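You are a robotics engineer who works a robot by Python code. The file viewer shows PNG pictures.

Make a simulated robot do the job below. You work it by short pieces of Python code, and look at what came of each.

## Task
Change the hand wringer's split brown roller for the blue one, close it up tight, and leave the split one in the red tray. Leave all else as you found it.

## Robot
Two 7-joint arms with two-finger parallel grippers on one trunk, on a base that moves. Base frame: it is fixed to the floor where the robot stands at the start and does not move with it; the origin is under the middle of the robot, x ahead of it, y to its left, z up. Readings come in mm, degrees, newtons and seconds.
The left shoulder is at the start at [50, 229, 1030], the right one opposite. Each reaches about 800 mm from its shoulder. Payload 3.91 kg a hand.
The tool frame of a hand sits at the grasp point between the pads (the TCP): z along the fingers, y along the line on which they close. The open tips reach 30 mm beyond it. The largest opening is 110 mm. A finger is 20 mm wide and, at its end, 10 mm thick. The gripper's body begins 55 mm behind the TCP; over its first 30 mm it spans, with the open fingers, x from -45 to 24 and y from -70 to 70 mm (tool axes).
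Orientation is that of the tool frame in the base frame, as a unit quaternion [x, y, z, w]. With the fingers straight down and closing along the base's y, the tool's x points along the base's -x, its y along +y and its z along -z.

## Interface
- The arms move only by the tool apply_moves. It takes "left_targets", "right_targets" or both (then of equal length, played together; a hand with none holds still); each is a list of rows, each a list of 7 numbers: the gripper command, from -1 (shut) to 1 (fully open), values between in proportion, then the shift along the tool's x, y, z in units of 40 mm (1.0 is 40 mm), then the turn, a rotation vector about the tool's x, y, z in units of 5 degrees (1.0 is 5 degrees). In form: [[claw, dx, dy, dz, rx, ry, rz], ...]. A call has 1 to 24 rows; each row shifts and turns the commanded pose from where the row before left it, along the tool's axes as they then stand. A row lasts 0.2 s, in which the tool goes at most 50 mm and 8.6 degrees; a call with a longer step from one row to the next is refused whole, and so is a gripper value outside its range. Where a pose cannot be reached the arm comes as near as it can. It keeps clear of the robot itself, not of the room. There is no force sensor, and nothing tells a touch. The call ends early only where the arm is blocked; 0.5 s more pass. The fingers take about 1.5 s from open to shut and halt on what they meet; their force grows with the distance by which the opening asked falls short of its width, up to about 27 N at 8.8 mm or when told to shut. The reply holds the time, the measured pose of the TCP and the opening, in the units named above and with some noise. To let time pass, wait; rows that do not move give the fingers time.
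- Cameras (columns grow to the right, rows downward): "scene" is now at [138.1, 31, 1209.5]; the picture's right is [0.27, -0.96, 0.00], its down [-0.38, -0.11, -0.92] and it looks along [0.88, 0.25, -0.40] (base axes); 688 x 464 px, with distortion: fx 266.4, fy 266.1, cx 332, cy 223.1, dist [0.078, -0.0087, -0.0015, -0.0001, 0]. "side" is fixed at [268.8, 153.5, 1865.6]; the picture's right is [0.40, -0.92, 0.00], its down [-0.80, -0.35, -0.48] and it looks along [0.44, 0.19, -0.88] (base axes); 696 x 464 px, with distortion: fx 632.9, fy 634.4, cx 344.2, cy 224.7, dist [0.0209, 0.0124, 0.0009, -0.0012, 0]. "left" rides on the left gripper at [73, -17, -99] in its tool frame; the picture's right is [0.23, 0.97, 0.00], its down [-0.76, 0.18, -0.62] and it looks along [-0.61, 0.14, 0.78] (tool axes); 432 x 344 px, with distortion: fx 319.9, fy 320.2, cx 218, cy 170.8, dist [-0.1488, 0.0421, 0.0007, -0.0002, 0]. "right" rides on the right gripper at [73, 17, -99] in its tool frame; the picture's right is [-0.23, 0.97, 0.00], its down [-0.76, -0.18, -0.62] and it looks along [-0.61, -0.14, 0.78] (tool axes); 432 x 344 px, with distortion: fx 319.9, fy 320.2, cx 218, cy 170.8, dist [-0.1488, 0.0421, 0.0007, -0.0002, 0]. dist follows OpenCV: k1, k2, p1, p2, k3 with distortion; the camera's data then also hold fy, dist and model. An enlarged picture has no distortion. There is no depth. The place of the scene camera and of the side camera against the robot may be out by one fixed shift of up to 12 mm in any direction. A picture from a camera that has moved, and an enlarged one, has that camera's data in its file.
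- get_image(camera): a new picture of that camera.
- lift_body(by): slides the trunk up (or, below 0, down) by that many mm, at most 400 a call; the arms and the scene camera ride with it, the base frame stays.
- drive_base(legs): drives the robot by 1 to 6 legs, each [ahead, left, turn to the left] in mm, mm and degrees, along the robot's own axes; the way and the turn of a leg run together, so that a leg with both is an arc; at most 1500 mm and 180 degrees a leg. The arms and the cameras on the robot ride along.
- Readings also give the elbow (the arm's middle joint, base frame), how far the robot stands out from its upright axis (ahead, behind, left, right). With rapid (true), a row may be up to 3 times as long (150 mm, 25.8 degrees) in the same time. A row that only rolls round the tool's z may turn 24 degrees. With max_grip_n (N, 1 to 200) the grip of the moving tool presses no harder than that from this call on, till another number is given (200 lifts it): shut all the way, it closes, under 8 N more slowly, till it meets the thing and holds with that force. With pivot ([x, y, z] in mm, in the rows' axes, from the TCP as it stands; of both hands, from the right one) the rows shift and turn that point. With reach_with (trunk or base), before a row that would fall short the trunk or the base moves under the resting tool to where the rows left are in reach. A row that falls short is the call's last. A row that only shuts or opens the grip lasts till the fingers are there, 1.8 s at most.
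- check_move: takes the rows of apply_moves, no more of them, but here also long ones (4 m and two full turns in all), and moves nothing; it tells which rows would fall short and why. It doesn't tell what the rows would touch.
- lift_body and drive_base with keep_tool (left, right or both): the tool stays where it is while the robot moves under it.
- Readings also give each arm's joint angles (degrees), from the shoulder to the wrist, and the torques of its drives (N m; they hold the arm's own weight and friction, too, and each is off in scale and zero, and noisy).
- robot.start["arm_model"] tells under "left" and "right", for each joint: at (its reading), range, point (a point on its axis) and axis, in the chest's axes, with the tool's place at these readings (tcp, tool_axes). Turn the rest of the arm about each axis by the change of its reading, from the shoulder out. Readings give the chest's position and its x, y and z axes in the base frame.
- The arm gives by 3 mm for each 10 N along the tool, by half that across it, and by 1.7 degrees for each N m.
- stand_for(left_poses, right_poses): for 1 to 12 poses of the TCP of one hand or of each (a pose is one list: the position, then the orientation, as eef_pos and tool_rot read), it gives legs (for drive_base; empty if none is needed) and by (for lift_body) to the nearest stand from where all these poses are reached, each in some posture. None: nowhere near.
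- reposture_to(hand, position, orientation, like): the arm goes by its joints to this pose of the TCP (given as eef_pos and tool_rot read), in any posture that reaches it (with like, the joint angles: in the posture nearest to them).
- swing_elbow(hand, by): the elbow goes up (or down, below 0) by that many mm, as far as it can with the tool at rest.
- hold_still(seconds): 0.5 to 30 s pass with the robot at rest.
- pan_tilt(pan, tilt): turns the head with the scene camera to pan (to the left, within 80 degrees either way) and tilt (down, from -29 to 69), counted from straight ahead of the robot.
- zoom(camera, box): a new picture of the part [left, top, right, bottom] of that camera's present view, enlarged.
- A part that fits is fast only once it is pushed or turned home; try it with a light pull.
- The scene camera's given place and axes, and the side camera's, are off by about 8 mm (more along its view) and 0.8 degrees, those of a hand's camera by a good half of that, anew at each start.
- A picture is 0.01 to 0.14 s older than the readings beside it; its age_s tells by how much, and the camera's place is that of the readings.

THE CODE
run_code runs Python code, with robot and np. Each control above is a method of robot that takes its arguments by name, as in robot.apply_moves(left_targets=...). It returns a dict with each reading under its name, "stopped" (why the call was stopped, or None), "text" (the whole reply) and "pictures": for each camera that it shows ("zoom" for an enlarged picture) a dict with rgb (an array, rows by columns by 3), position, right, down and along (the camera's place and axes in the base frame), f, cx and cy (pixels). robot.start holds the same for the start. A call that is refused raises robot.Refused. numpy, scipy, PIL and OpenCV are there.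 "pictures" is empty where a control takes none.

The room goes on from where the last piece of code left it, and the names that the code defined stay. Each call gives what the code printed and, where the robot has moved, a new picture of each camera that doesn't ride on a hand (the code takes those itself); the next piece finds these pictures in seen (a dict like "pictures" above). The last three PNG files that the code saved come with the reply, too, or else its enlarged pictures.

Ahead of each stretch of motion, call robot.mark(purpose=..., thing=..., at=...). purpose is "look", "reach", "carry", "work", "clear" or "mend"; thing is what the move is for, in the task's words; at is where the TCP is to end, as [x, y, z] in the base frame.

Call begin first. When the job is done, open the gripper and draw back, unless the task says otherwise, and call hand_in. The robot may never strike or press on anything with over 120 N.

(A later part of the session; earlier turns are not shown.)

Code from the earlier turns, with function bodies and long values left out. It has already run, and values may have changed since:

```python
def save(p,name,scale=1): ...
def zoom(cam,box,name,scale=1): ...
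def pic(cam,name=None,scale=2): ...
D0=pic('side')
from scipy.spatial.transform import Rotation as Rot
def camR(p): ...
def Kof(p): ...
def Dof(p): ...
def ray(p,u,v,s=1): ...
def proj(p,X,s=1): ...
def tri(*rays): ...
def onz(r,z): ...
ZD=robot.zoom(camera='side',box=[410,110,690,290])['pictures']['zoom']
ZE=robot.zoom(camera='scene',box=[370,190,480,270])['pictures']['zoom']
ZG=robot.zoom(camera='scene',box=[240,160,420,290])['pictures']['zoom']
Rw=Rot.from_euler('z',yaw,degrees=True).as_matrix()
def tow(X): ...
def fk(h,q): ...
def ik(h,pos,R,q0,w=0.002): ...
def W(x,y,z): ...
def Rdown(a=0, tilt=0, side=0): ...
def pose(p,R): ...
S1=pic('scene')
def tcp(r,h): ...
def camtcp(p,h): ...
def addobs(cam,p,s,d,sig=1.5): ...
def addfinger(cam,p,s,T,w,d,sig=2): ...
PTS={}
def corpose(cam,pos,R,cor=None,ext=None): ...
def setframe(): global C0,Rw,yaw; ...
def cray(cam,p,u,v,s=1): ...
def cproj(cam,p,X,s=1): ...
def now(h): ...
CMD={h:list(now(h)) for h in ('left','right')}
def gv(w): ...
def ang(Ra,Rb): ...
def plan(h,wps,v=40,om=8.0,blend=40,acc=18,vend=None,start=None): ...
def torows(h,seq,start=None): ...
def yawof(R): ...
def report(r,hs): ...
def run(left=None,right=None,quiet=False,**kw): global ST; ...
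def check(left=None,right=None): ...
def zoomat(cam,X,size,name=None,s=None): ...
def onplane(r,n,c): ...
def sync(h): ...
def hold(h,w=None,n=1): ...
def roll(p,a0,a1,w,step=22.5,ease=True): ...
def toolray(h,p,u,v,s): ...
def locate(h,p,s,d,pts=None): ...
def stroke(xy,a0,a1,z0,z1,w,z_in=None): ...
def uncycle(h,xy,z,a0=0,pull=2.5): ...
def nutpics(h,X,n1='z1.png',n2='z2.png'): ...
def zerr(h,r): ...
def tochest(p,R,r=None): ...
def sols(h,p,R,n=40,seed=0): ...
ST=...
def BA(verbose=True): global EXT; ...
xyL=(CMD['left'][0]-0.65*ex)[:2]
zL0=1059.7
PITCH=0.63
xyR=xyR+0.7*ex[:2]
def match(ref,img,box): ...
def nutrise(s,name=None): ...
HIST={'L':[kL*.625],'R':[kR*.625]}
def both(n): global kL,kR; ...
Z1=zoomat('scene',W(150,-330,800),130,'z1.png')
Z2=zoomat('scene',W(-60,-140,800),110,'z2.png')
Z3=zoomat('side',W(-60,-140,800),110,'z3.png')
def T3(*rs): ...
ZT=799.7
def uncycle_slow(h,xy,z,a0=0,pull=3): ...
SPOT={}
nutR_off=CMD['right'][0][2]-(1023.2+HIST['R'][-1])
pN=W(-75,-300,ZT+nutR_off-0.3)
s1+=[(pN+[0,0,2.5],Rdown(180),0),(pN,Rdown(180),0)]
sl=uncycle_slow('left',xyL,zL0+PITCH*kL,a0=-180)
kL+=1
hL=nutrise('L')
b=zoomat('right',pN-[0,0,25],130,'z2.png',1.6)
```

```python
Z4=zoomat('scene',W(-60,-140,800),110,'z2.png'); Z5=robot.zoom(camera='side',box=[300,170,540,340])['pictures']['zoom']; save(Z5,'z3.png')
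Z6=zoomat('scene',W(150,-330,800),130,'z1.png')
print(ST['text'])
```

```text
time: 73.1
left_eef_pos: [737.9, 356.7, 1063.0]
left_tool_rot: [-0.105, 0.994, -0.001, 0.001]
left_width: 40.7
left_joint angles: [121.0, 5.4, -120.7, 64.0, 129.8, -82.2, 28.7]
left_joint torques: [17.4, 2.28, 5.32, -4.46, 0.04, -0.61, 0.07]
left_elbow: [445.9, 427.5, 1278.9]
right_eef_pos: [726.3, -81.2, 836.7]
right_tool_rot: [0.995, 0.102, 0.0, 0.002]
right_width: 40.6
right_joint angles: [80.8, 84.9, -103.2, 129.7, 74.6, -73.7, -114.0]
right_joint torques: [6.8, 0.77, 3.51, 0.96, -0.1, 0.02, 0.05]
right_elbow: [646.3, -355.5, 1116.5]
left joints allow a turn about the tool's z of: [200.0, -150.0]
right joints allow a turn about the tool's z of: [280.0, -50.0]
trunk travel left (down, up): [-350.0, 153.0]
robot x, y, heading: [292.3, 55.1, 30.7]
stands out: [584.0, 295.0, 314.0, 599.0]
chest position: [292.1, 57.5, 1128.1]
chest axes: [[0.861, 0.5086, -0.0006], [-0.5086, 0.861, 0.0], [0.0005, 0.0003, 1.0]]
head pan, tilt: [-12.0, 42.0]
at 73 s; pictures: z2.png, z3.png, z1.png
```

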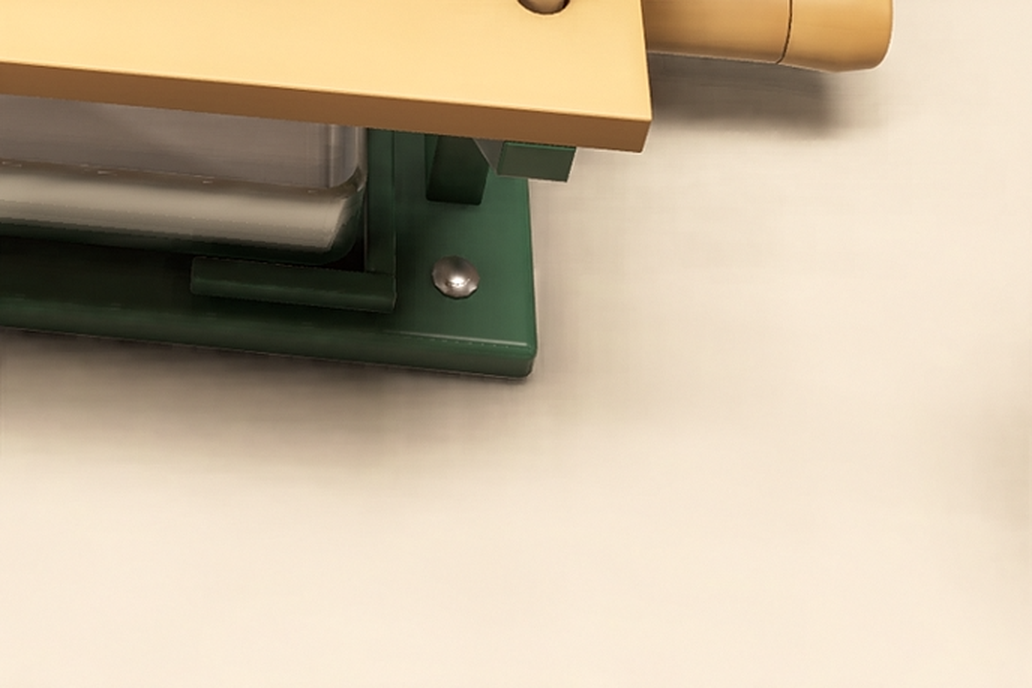

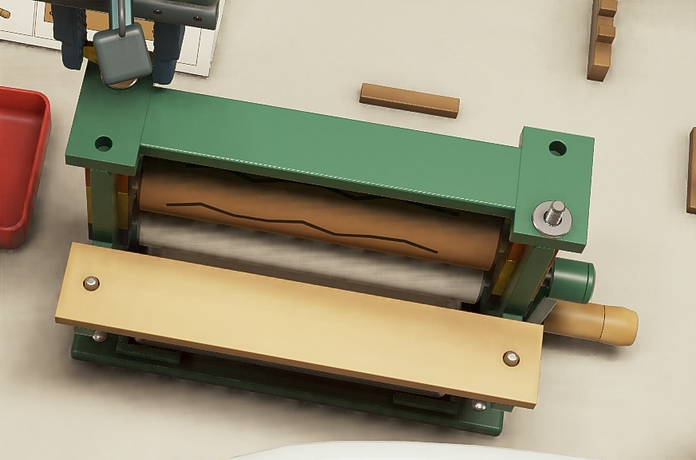

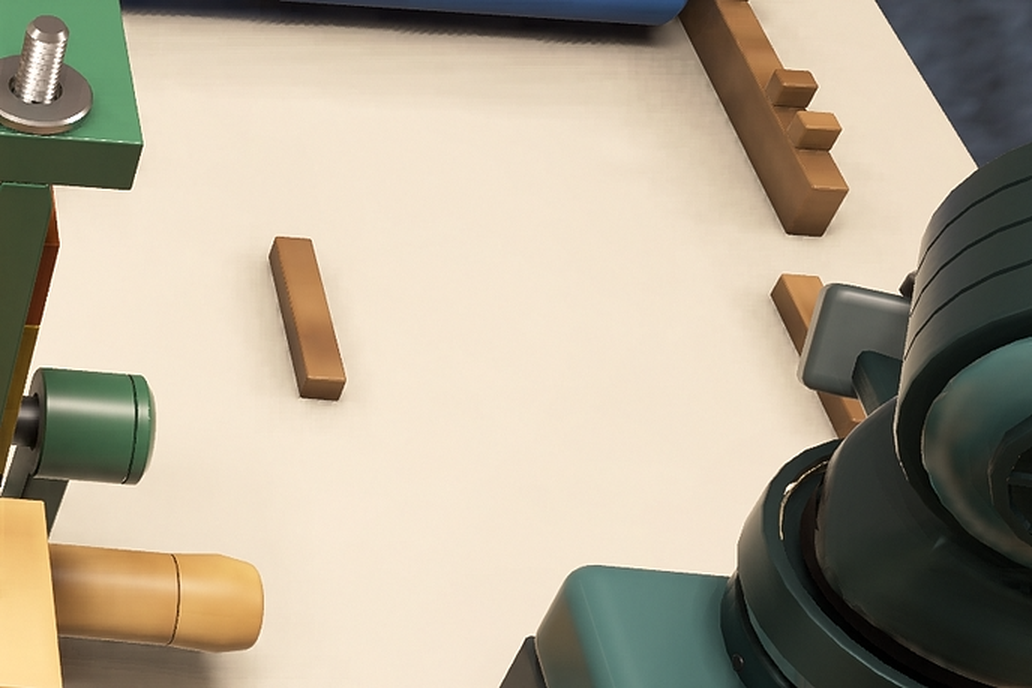

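```python
def fixrot(h,w): CMD[h][1]=Rot.from_rotvec(Rw@np.radians(w)).as_matrix()@CMD[h][1]
def fixpos(h,d): CMD[h][0]=CMD[h][0]+Rw@np.array(d,float)
fixrot('right',[-0.12,0.02,-0.42]); fixpos('right',[-2.3,-0.6,0.9])
SPOT['nutR']=(CMD['right'][0].copy(),CMD['right'][1].copy())
robot.mark(purpose='work',thing='left wing nut',at=list(CMD['left'][0]))
for i in range(6):
    sl=uncycle('left',xyL,zL0+PITCH*kL,a0=-180,pull=3)
    r=run(left=sl,right=hold('right',58) if i==0 else None,quiet=True); kL+=1
    hL=nutrise('L','z1.png'); HIST['L'].append(hL[0]); print(kL,np.round(hL,2),np.round(zerr('left',r),1),r['left_width'])
    if not .2<HIST['L'][-1]-HIST['L'][-2]<1.3 or abs(r['left_width']-40.6)>1: break
NR=zoomat('right',SPOT['nutR'][0]-[0,0,25],130,'z2.png',1.6); report(r,['left','right'])
```

```text
5 [3.37 0.9  1.  ] [-1.8 -1.7] 40.7
6 [3.71 0.88 1.  ] [-1.1 -1.3] 40.7
7 [4.28 0.86 1.  ] [-1.9 -1.9] 40.7
8 [5.03 0.85 1.  ] [-1.1 -3.1] 40.4
9 [7.75 0.82 0.99] [1.  0.4] 40.4
left w [  23.12  126.04 1068.7 ] yaw 0.3 err [1.   1.19 0.96] [0.17 0.12 0.32] read err [ 0.05 -0.14  0.36] width 40.4
   q [120.4, 5.6, -118.8, 63.4, 128.2, -84.0, 29.5] tau [14.42, 1.61, 4.93, -2.89, 0.23, -0.38, 0.02] chest z 1130.4 t 100.2
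right w [ -77.65 -301.57  836.43] yaw 179.6 err [-0.35 -0.97  0.13] [-0.01  0.03  0.06] read err [-2.1  -0.17  0.4 ] width 57.6
   q [79.7, 84.7, -102.3, 129.5, 74.5, -73.6, -114.0] tau [6.43, 0.33, 3.62, 0.99, -0.08, 0.06, 0.04] chest z 1130.4 t 100.2
at 100 s; pictures: scene, side, z1.png, z2.png
```

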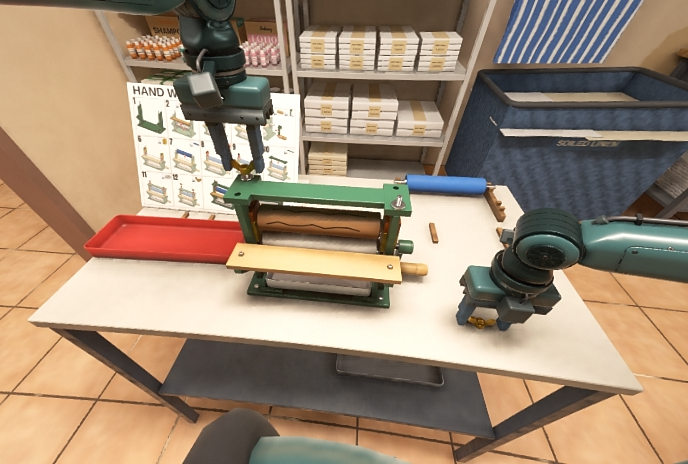

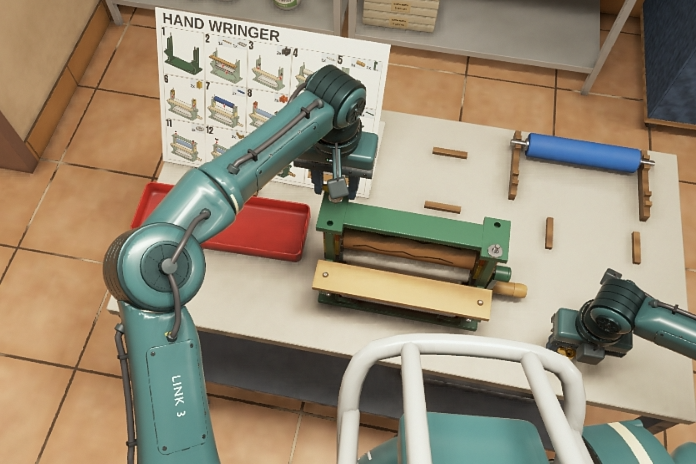

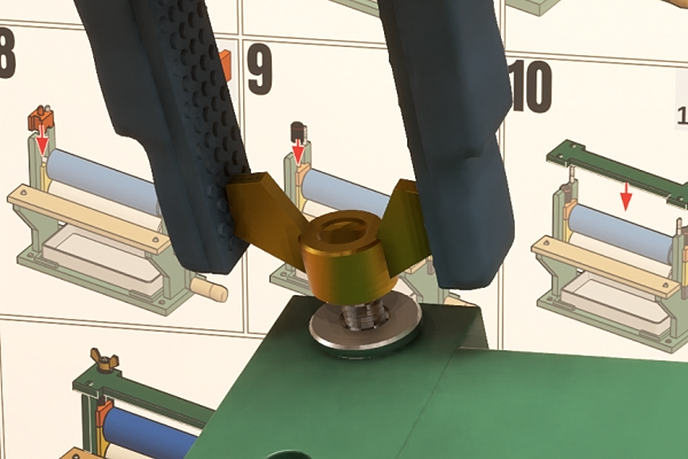

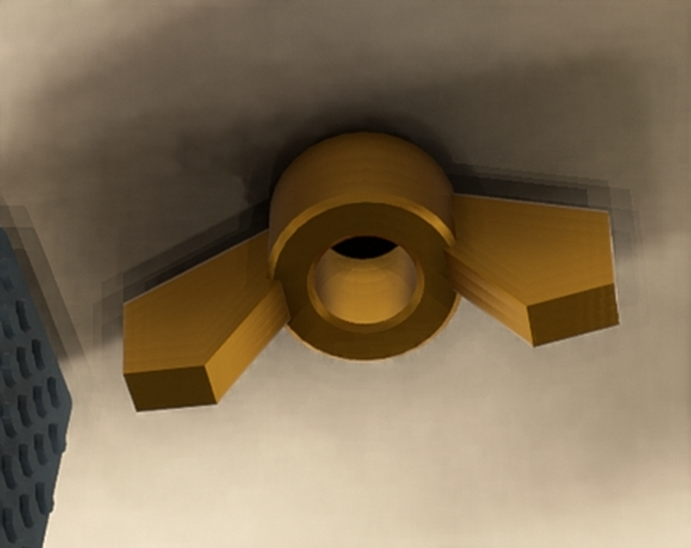

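```python
def nutpose(h,p,s,qs):
    """nut from its four inner wing-top corners; height from their known spacing. returns centre in tool frame"""
    best=None
    for z in np.arange(0,90,.1):
        P_=np.array([onz(toolray(h,p,*q,s),z) for q in qs]); d=np.linalg.norm(P_[:2].mean(0)-P_[2:].mean(0))
        if best is None or abs(d-25.8)<best[0]: best=(abs(d-25.8),P_)
    P_=best[1]; v=P_[2:].mean(0)-P_[:2].mean(0); return P_.mean(0),np.degrees(np.arctan2(-v[0],v[1]))
print(nutpose('right',b,1.6,[(208,418),(220,456),(537,358),(543,398)]),nutpose('right',NR,1.6,[(205,365),(217,404),(528,306),(534,347)]))
for p,q in [(b,(208,418)),(NR,(205,365))]: print(onz(toolray('right',p,*q,1.6),12))
nutL_off=CMD['left'][0][2]-(1023.2+HIST['L'][-1]); print(nutL_off)
pNL=W(-88,265,ZT+nutL_off-0.8)
z0=CMD['left'][0][2]
sl=[(np.r_[xyL,z0+d],Rdown(0),0) for d in (2,6)]+plan('left',[(np.r_[xyL,1120],Rdown(0),0),(W(-80,262,1110),None,None),(pNL+[0,0,60],None,None),(pNL+[0,0,6],None,None)],v=42,acc=14,blend=40,vend=6,start=(np.r_[xyL,z0+6],Rdown(0),0))
sl+=[(pNL+[0,0,2.5],Rdown(0),0),(pNL,Rdown(0),0)]
sr=plan('right',[(CMD['right'][0]+[0,0,70],None,58),(W(-60,-265,1140),Rdown(135),60),(W(0,0,1125),Rdown(90),62),(W(0,0,1072),None,None)],v=44,acc=16,blend=60)
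print(len(sl),len(sr)); check(left=sl,right=sr)
print(np.array([tow(s[0]) for s in sr]))
```

```text
(array([ 0.36,  0.08, 10.5 ]), np.float64(0.38360714537817475)) (array([ 0.6 ,  0.57, 13.1 ]), np.float64(0.4927037789265845))
[  1.33 -13.16  12.  ]
[  3.38 -12.03  12.  ]
36.78822318860102
19 18
every row is in reach
[[ -77.3  -300.6   851.  ]
 [ -77.26 -300.52  879.96]
 [ -76.08 -298.09  919.7 ]
 [ -73.36 -292.5   959.47]
 [ -70.43 -286.46  999.1 ]
 [ -67.5  -280.43 1038.72]
 [ -64.56 -274.39 1078.35]
 [ -60.78 -263.66 1112.26]
 [ -54.85 -241.06 1131.73]
 [ -46.76 -206.53 1136.69]
 [ -37.6  -166.05 1134.4 ]
 [ -28.43 -125.56 1132.11]
 [ -19.26  -85.08 1129.82]
 [ -10.1   -44.59 1127.52]
 [  -2.51  -11.09 1122.48]
 [  -0.07   -0.3  1103.96]
 [   0.      0.   1083.85]
 [   0.      0.   1072.  ]]
at 100 s; pictures: scene, side
```

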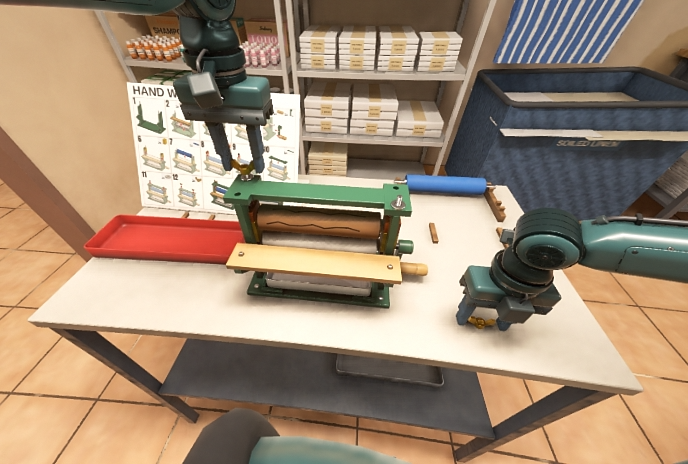

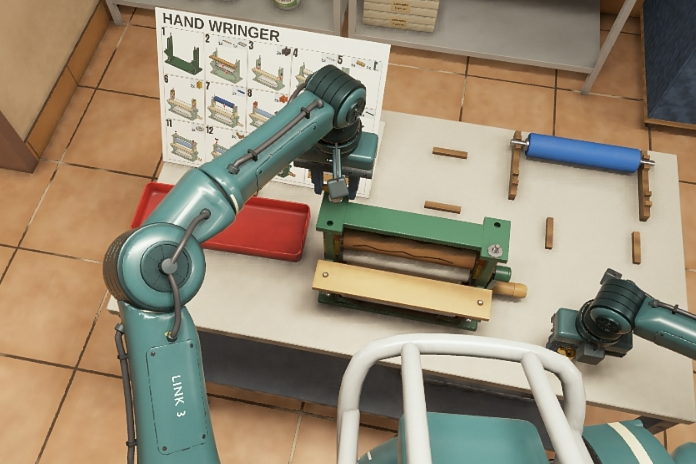

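```python
ZT=799.2
pNL=pNL-[0,0,1.6]
sl=sl[:-2]+[(pNL+[0,0,3],Rdown(0),0),(pNL,Rdown(0),0)]
robot.mark(purpose='carry',thing='left wing nut',at=list(pNL))
r=run(left=sl,right=sr)
NL0=zoomat('left',pNL-[0,0,25],130,'z1.png',1.6)
R3=pic('right','r.png',2.5)
a=zoomat('scene',W(0,0,1030),230,'z3.png')
```

```text
left w [-86.7  266.03 835.94] yaw 0.1 err [1.3  1.03 1.86] [ 0.22 -0.06  0.06] read err [-1.07 -0.14  1.71] width 40.4
   q [100.1, 37.3, -123.9, 95.8, 95.9, -61.9, 36.0] tau [12.76, -0.65, 5.45, -0.64, 0.06, 0.13, 0.07] chest z 1131.4 t 105.2
right w [  -0.42   -1.03 1071.67] yaw 90.1 err [-0.42 -1.03 -0.33] [ 0.12 -0.06  0.07] read err [-0.66  0.23  0.9 ] width 61.6
   q [111.3, 24.3, -95.7, 87.7, 109.1, -93.9, -8.5] tau [14.86, -1.69, 4.4, -2.59, -0.04, -0.01, -0.03] chest z 1131.4 t 105.2
at 105 s; pictures: scene, side, z1.png, r.png, z3.png
```

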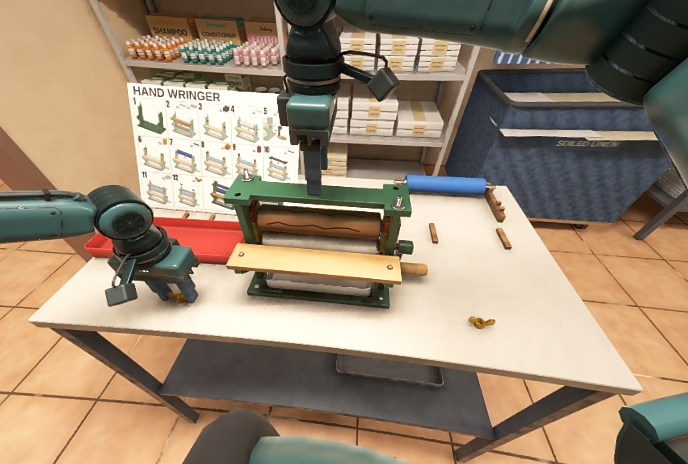

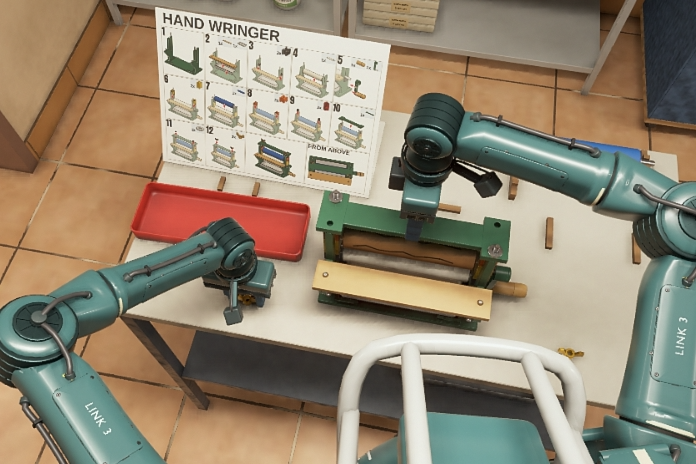

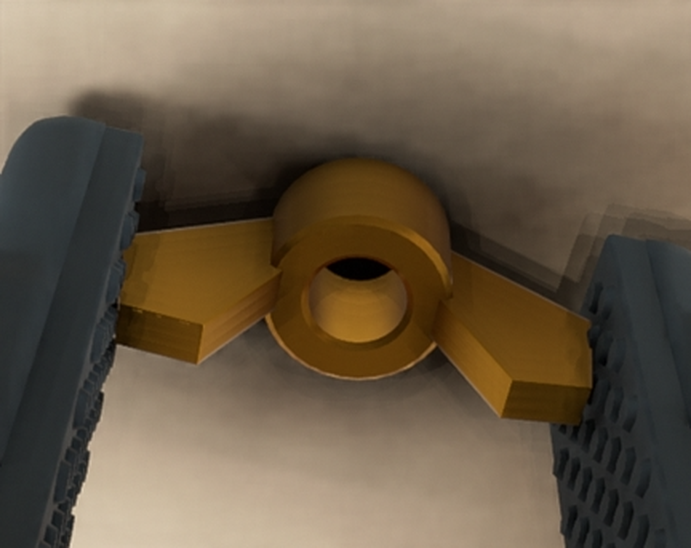

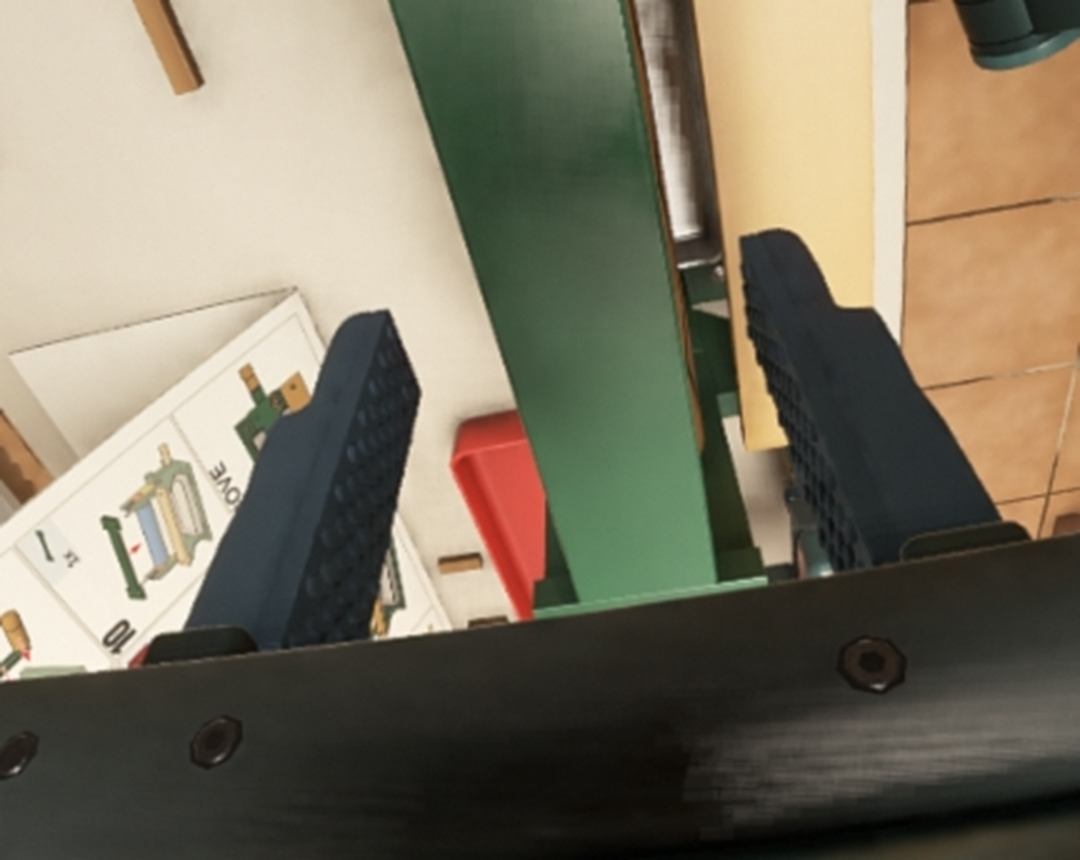

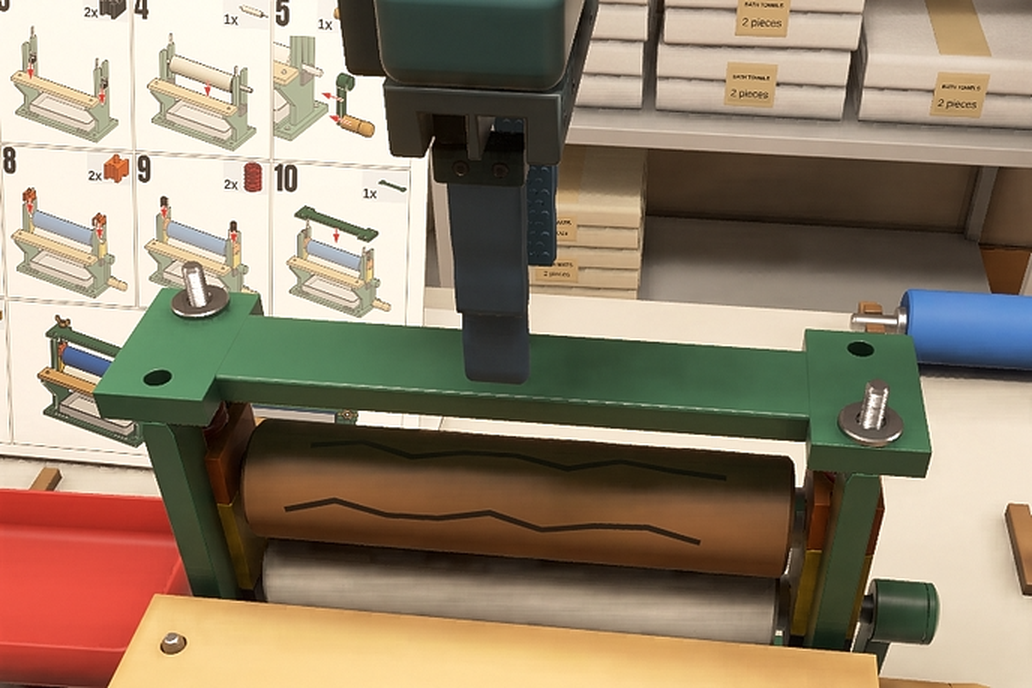

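```python
for q in [(389,0),(578,603),(623,0),(716,583),(766,577),(533,612)]: print(onz(toolray('right',R3,*q,2.5),51.0))
WL=zoomat('side',PTS['studL']-[0,0,15],70,'z1.png',1.2); WR=zoomat('side',PTS['studR']-[0,0,15],70,'z2.png',1.2)
a=zoomat('scene',PTS['studR']-[0,0,25],80,'z3.png',1.5)
```

```text
[ 56.83 -18.95  51.  ]
[-104.18  -19.73   51.  ]
[47.52 19.8  51.  ]
[-104.51   19.76   51.  ]
[-105.33   33.79   51.  ]
[-105.32  -33.27   51.  ]
at 105 s; pictures: z1.png, z2.png, z3.png
```

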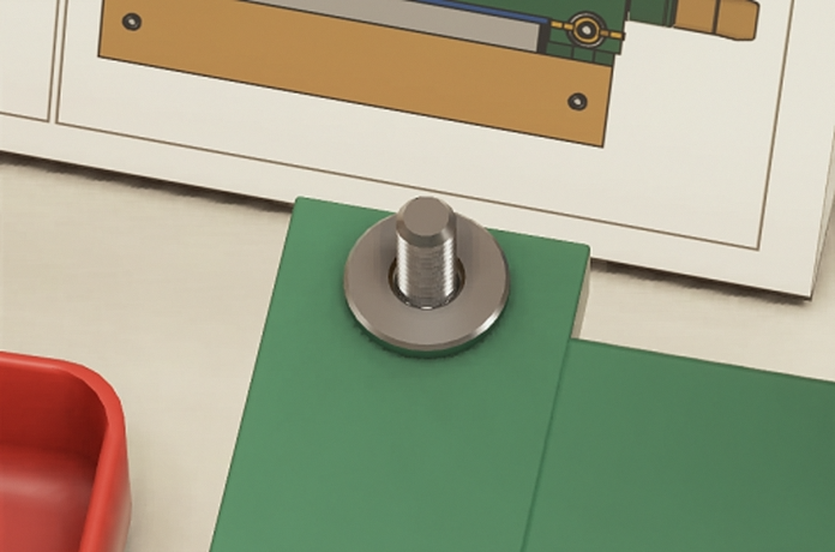

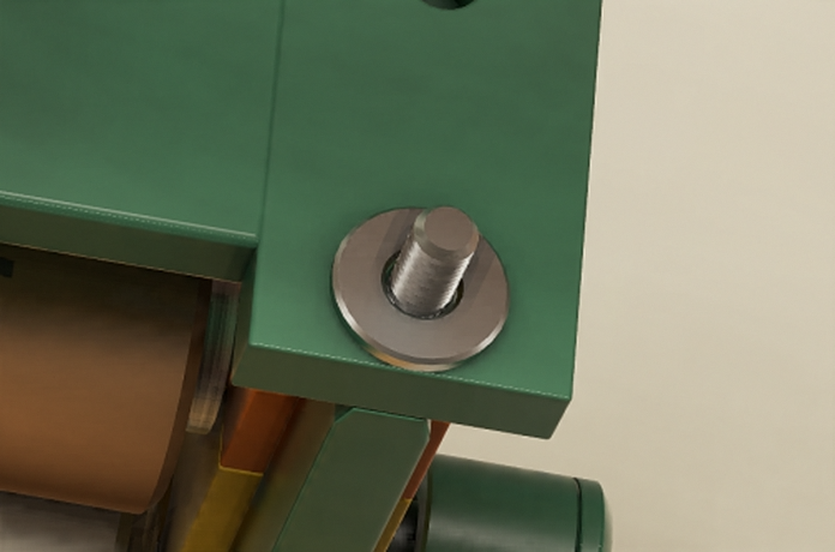

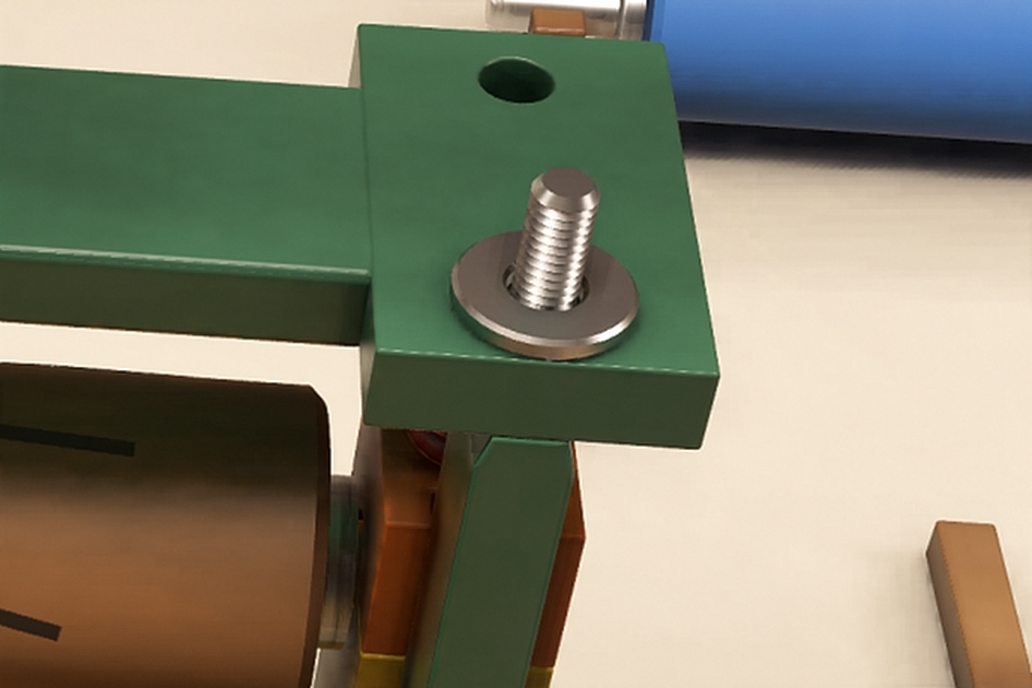

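```python
pB=W(-0.2,0.2,1036); RB=Rdown(90)
robot.mark(purpose='reach',thing='top bar',at=list(pB))
sr=plan('right',[(pB,RB,56)],v=14,acc=10)
r=run(left=hold('left',58),right=sr,quiet=True)
SPOT['nutL']=(CMD['left'][0].copy(),CMD['left'][1].copy())
r=run(right=hold('right',0))
robot.mark(purpose='carry',thing='top bar',at=list(W(154,-340,835)))
r=run(right=[(pB+[0,0,d],RB,0) for d in (1.5,4,7)])
NL=zoomat('left',pNL-[0,0,25],130,'z1.png',1.6)
a=zoomat('scene',W(0,0,1020),220,'z3.png')
```

```text
right w [  -1.68   -0.22 1033.79] yaw 90.1 err [-1.48 -0.42 -2.21] [ 0.11 -0.16  0.14] read err [-1.   -0.57  0.  ] width 39.9
   q [107.8, 24.9, -97.0, 90.2, 105.9, -90.5, -7.1] tau [15.14, -0.86, 4.53, -2.1, -0.05, 0.04, 0.08] chest z 1131.4 t 108.2
right w [  -0.47   -0.6  1042.58] yaw 90.1 err [-0.27 -0.8  -0.42] [ 0.11 -0.13  0.13] read err [-1.08 -0.45 -0.2 ] width 39.9
   q [108.3, 24.9, -96.5, 90.1, 106.3, -91.2, -7.1] tau [18.04, -1.01, 6.18, -3.02, 0.04, -0.06, -0.02] chest z 1131.4 t 109.3
at 109 s; pictures: scene, side, z1.png, z3.png
```

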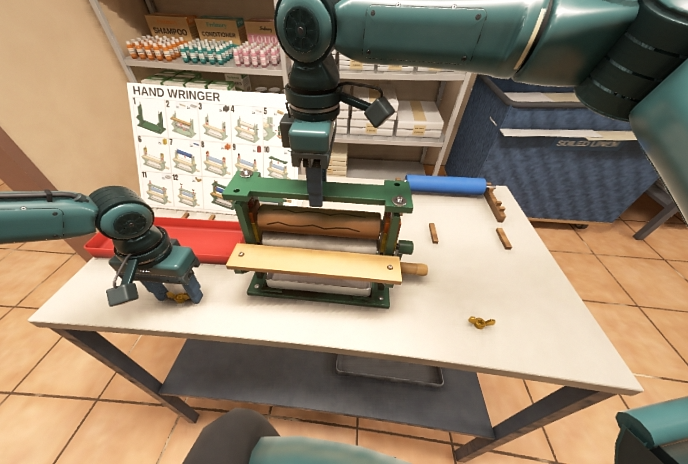

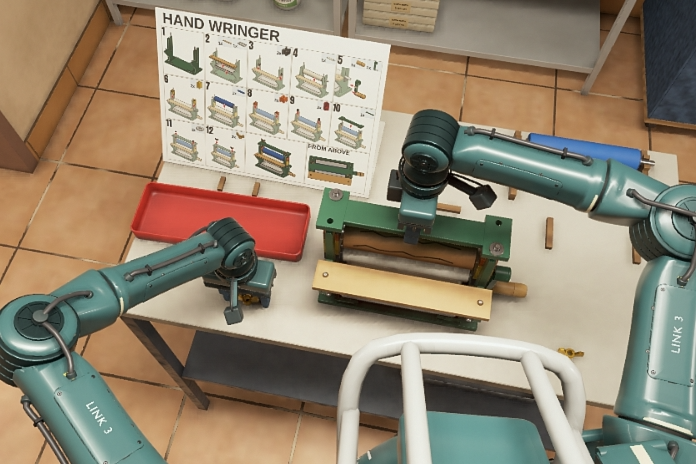

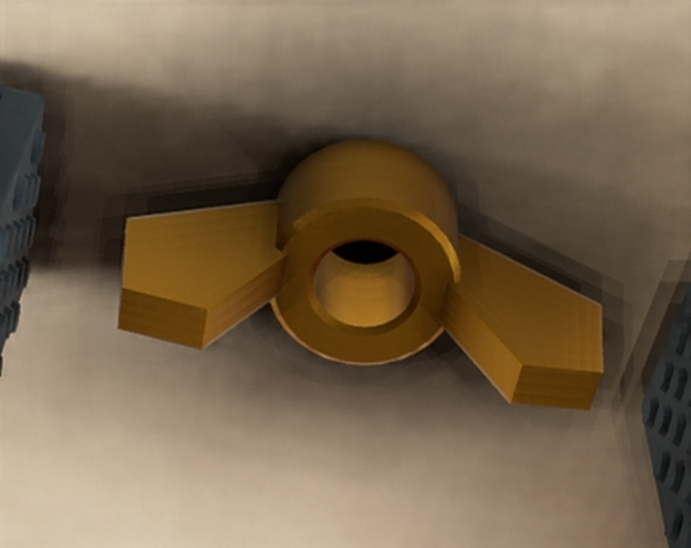

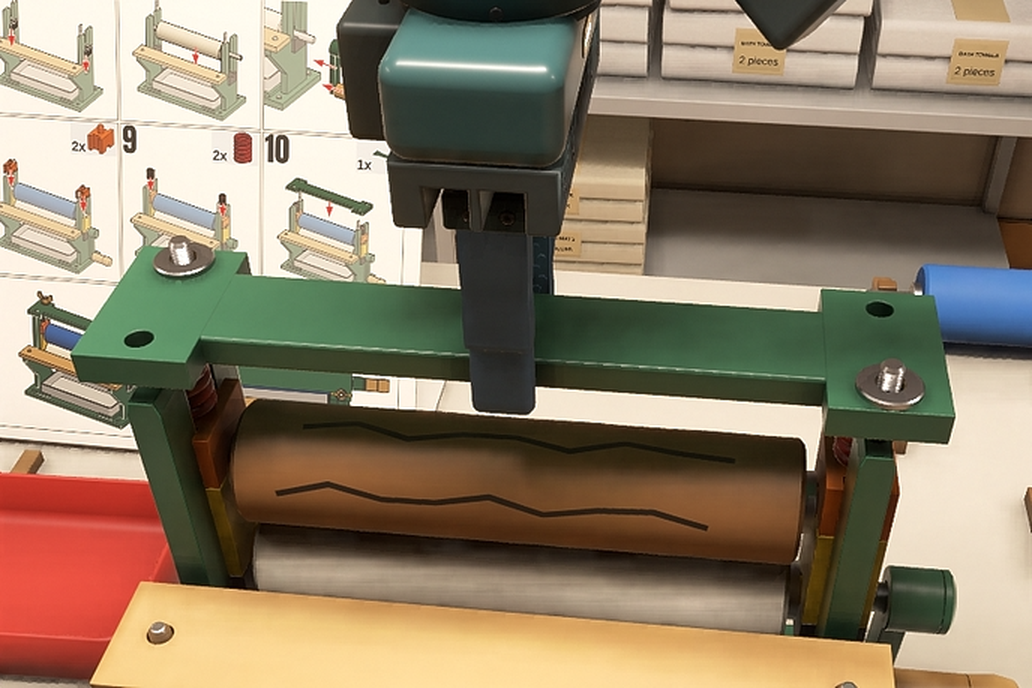

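```python
r=run(right=plan('right',[(pB+[0,0,40],RB,0)],v=6,acc=6))
HB_L=zoomat('side',PTS['studL']+[0,0,15],90,'z1.png',1.2); HB_R=zoomat('side',PTS['studR']+[0,0,15],90,'z2.png',1.2)
HB_S=zoomat('scene',W(0,0,1030),220,'z3.png')
HB_SL=zoomat('scene',W(0,124,1040),90); HB_SR=zoomat('scene',W(0,-124,1040),90); HB_H=pic('right')
HB_cmd=(CMD['right'][0].copy(),CMD['right'][1].copy())
```

```text
right w [  -1.56    1.79 1075.56] yaw 90.1 err [-1.36  1.59 -0.44] [ 0.17 -0.17  0.13] read err [-2.31  1.45 -0.7 ] width 39.9
   q [111.3, 23.9, -95.1, 87.4, 109.1, -94.4, -8.2] tau [17.38, -0.93, 5.88, -2.76, -0.06, -0.05, -0.01] chest z 1131.7 t 111.0
at 111 s; pictures: scene, side, z1.png, z2.png, z3.png
```

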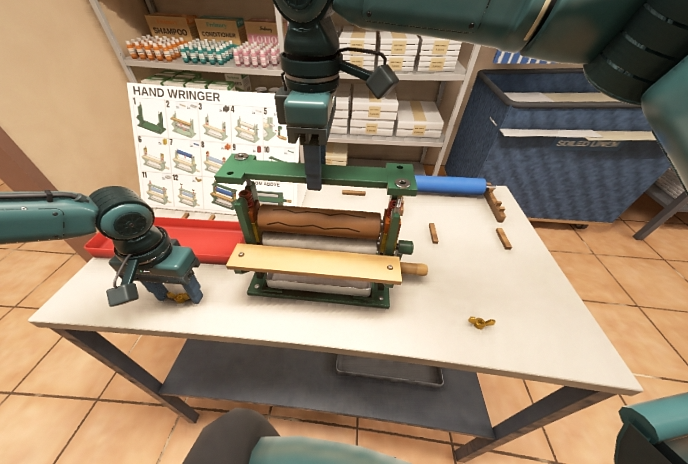

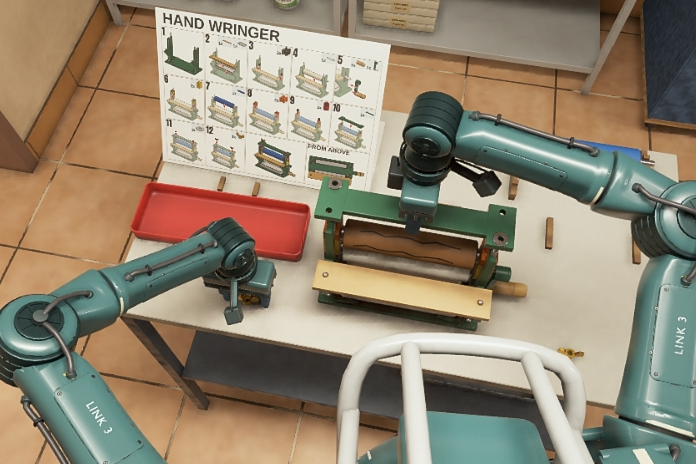

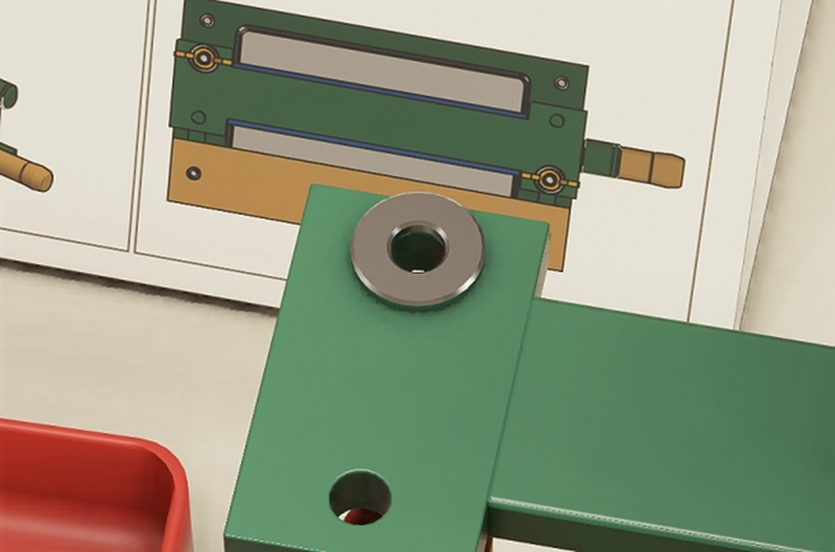

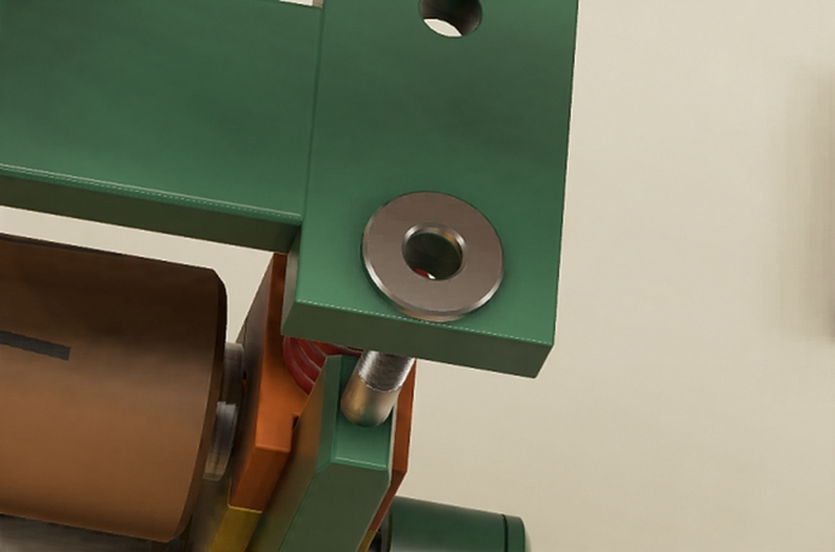

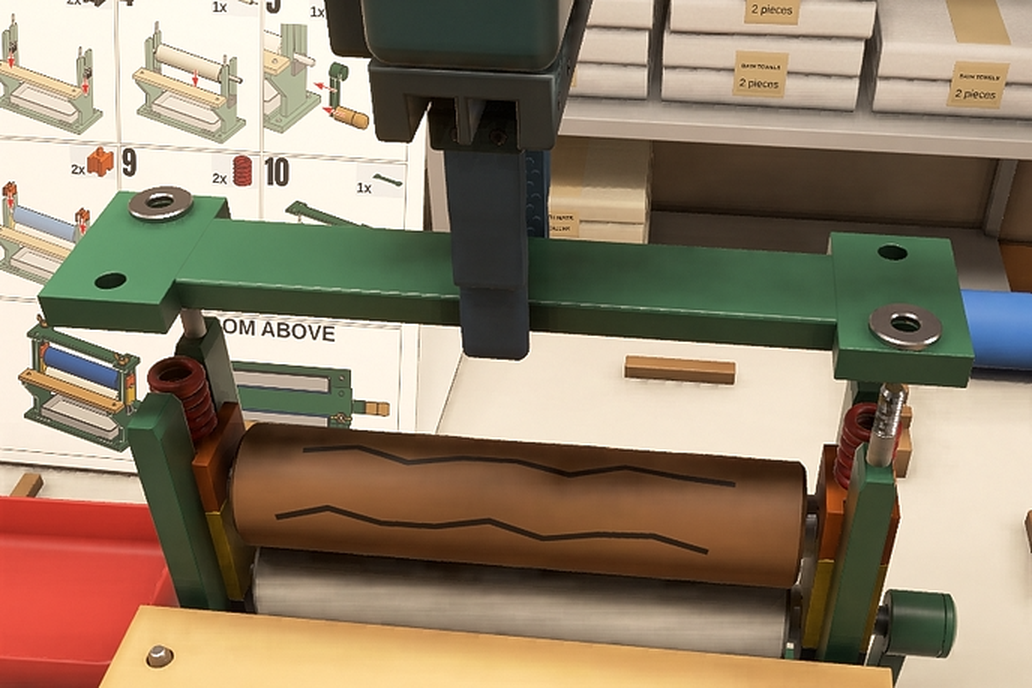

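```python
pBr=W(154,-340,834.6)
sr=plan('right',[(W(20,-25,1095),RB,0),(W(154,-230,1075),None,None),(W(154,-340,960),None,None),(pBr+[0,0,7],None,None)],v=32,acc=7,blend=70,vend=4)
print(len(sr)); check(right=sr)
r=run(right=sr)
a=zoomat('scene',W(154,-340,815),170,'z1.png')
SL1=zoomat('scene',W(0,124,1000),90,'z2.png'); SR1=zoomat('scene',W(0,-124,1000),90,'z3.png')
```

```text
23
every row is in reach
right w [ 155.02 -340.1   840.26] yaw 90.1 err [ 1.02 -0.1  -1.34] [ 0.03 -0.1   0.11] read err [ 0.42  0.78 -0.5 ] width 39.9
   q [89.0, 58.8, -107.3, 70.2, 95.8, -72.6, -60.9] tau [16.59, -0.74, 5.12, -1.05, -0.06, 0.08, 0.07] chest z 1127.9 t 116.7
at 117 s; pictures: scene, side, z1.png, z2.png, z3.png
```

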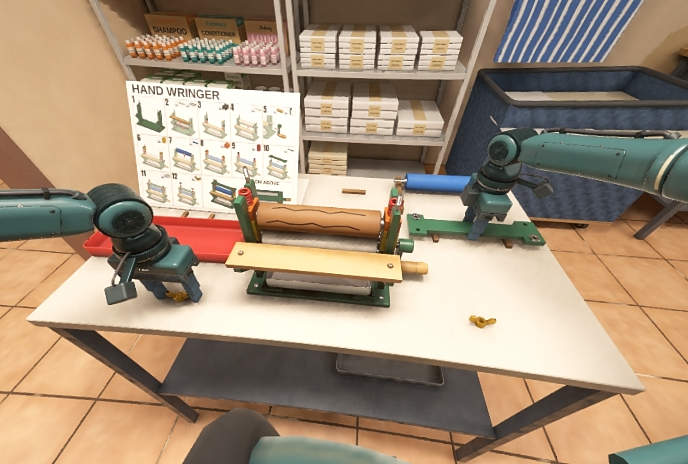

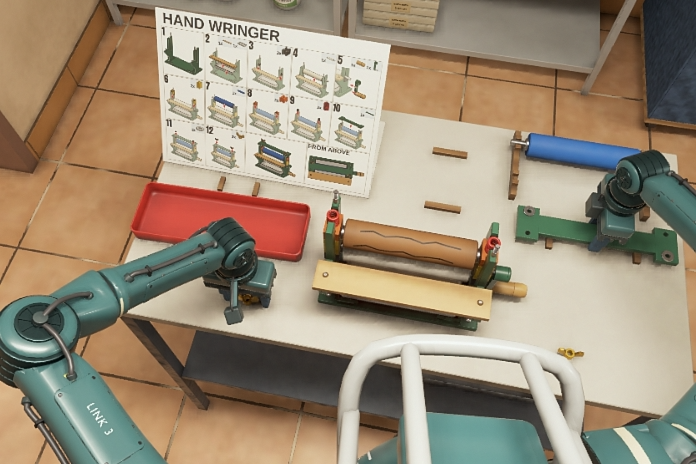

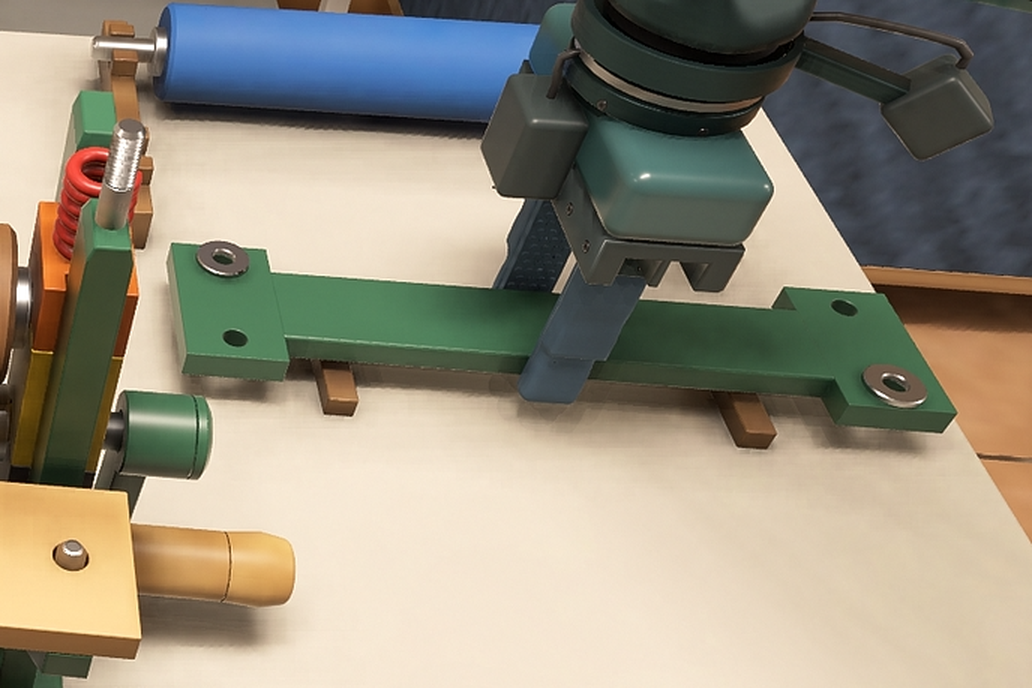

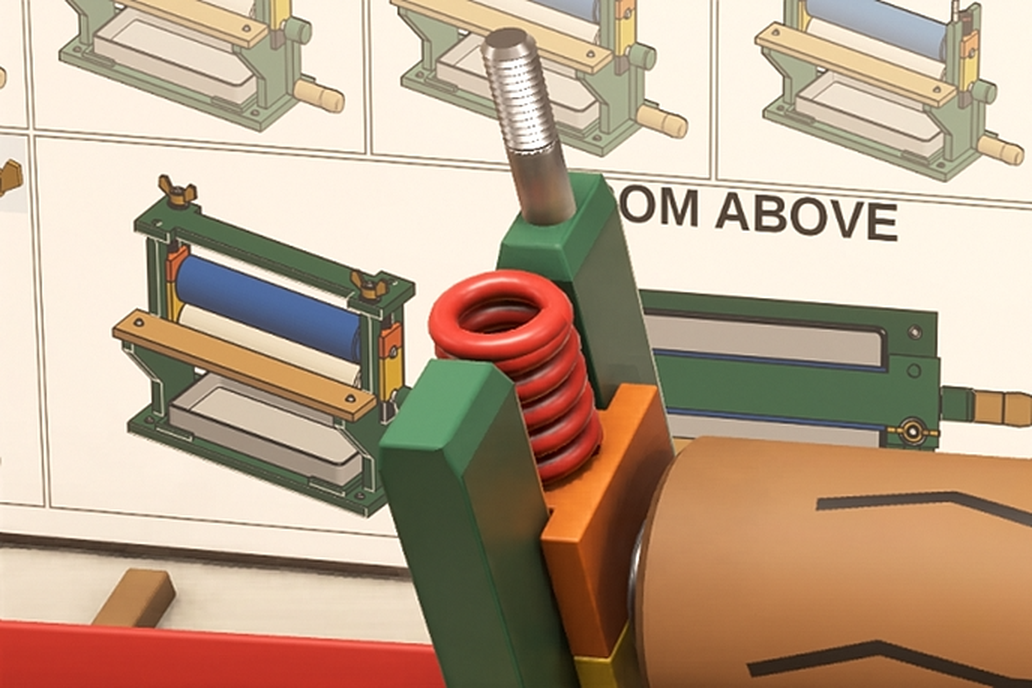

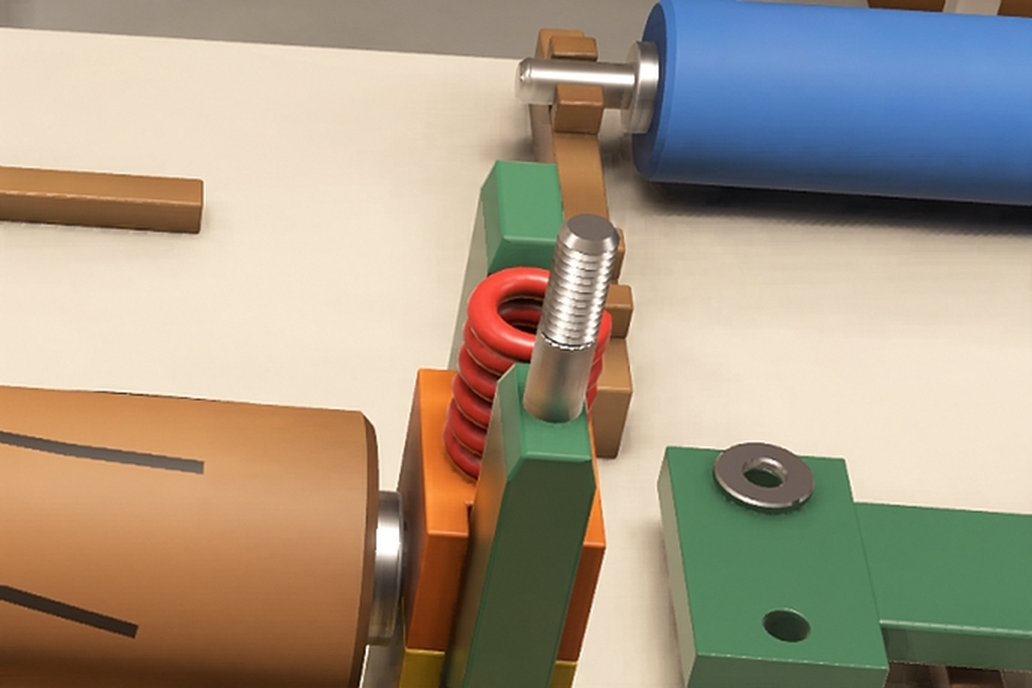

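```python
DB=zoomat('side',W(154,-260,815),110,'z1.png')
DL1=zoomat('side',W(0,124,1000),80,'z2.png'); DR1=zoomat('side',W(0,-124,1000),80,'z3.png')
SB=a
```

```text
at 117 s; pictures: z1.png, z2.png, z3.png
```

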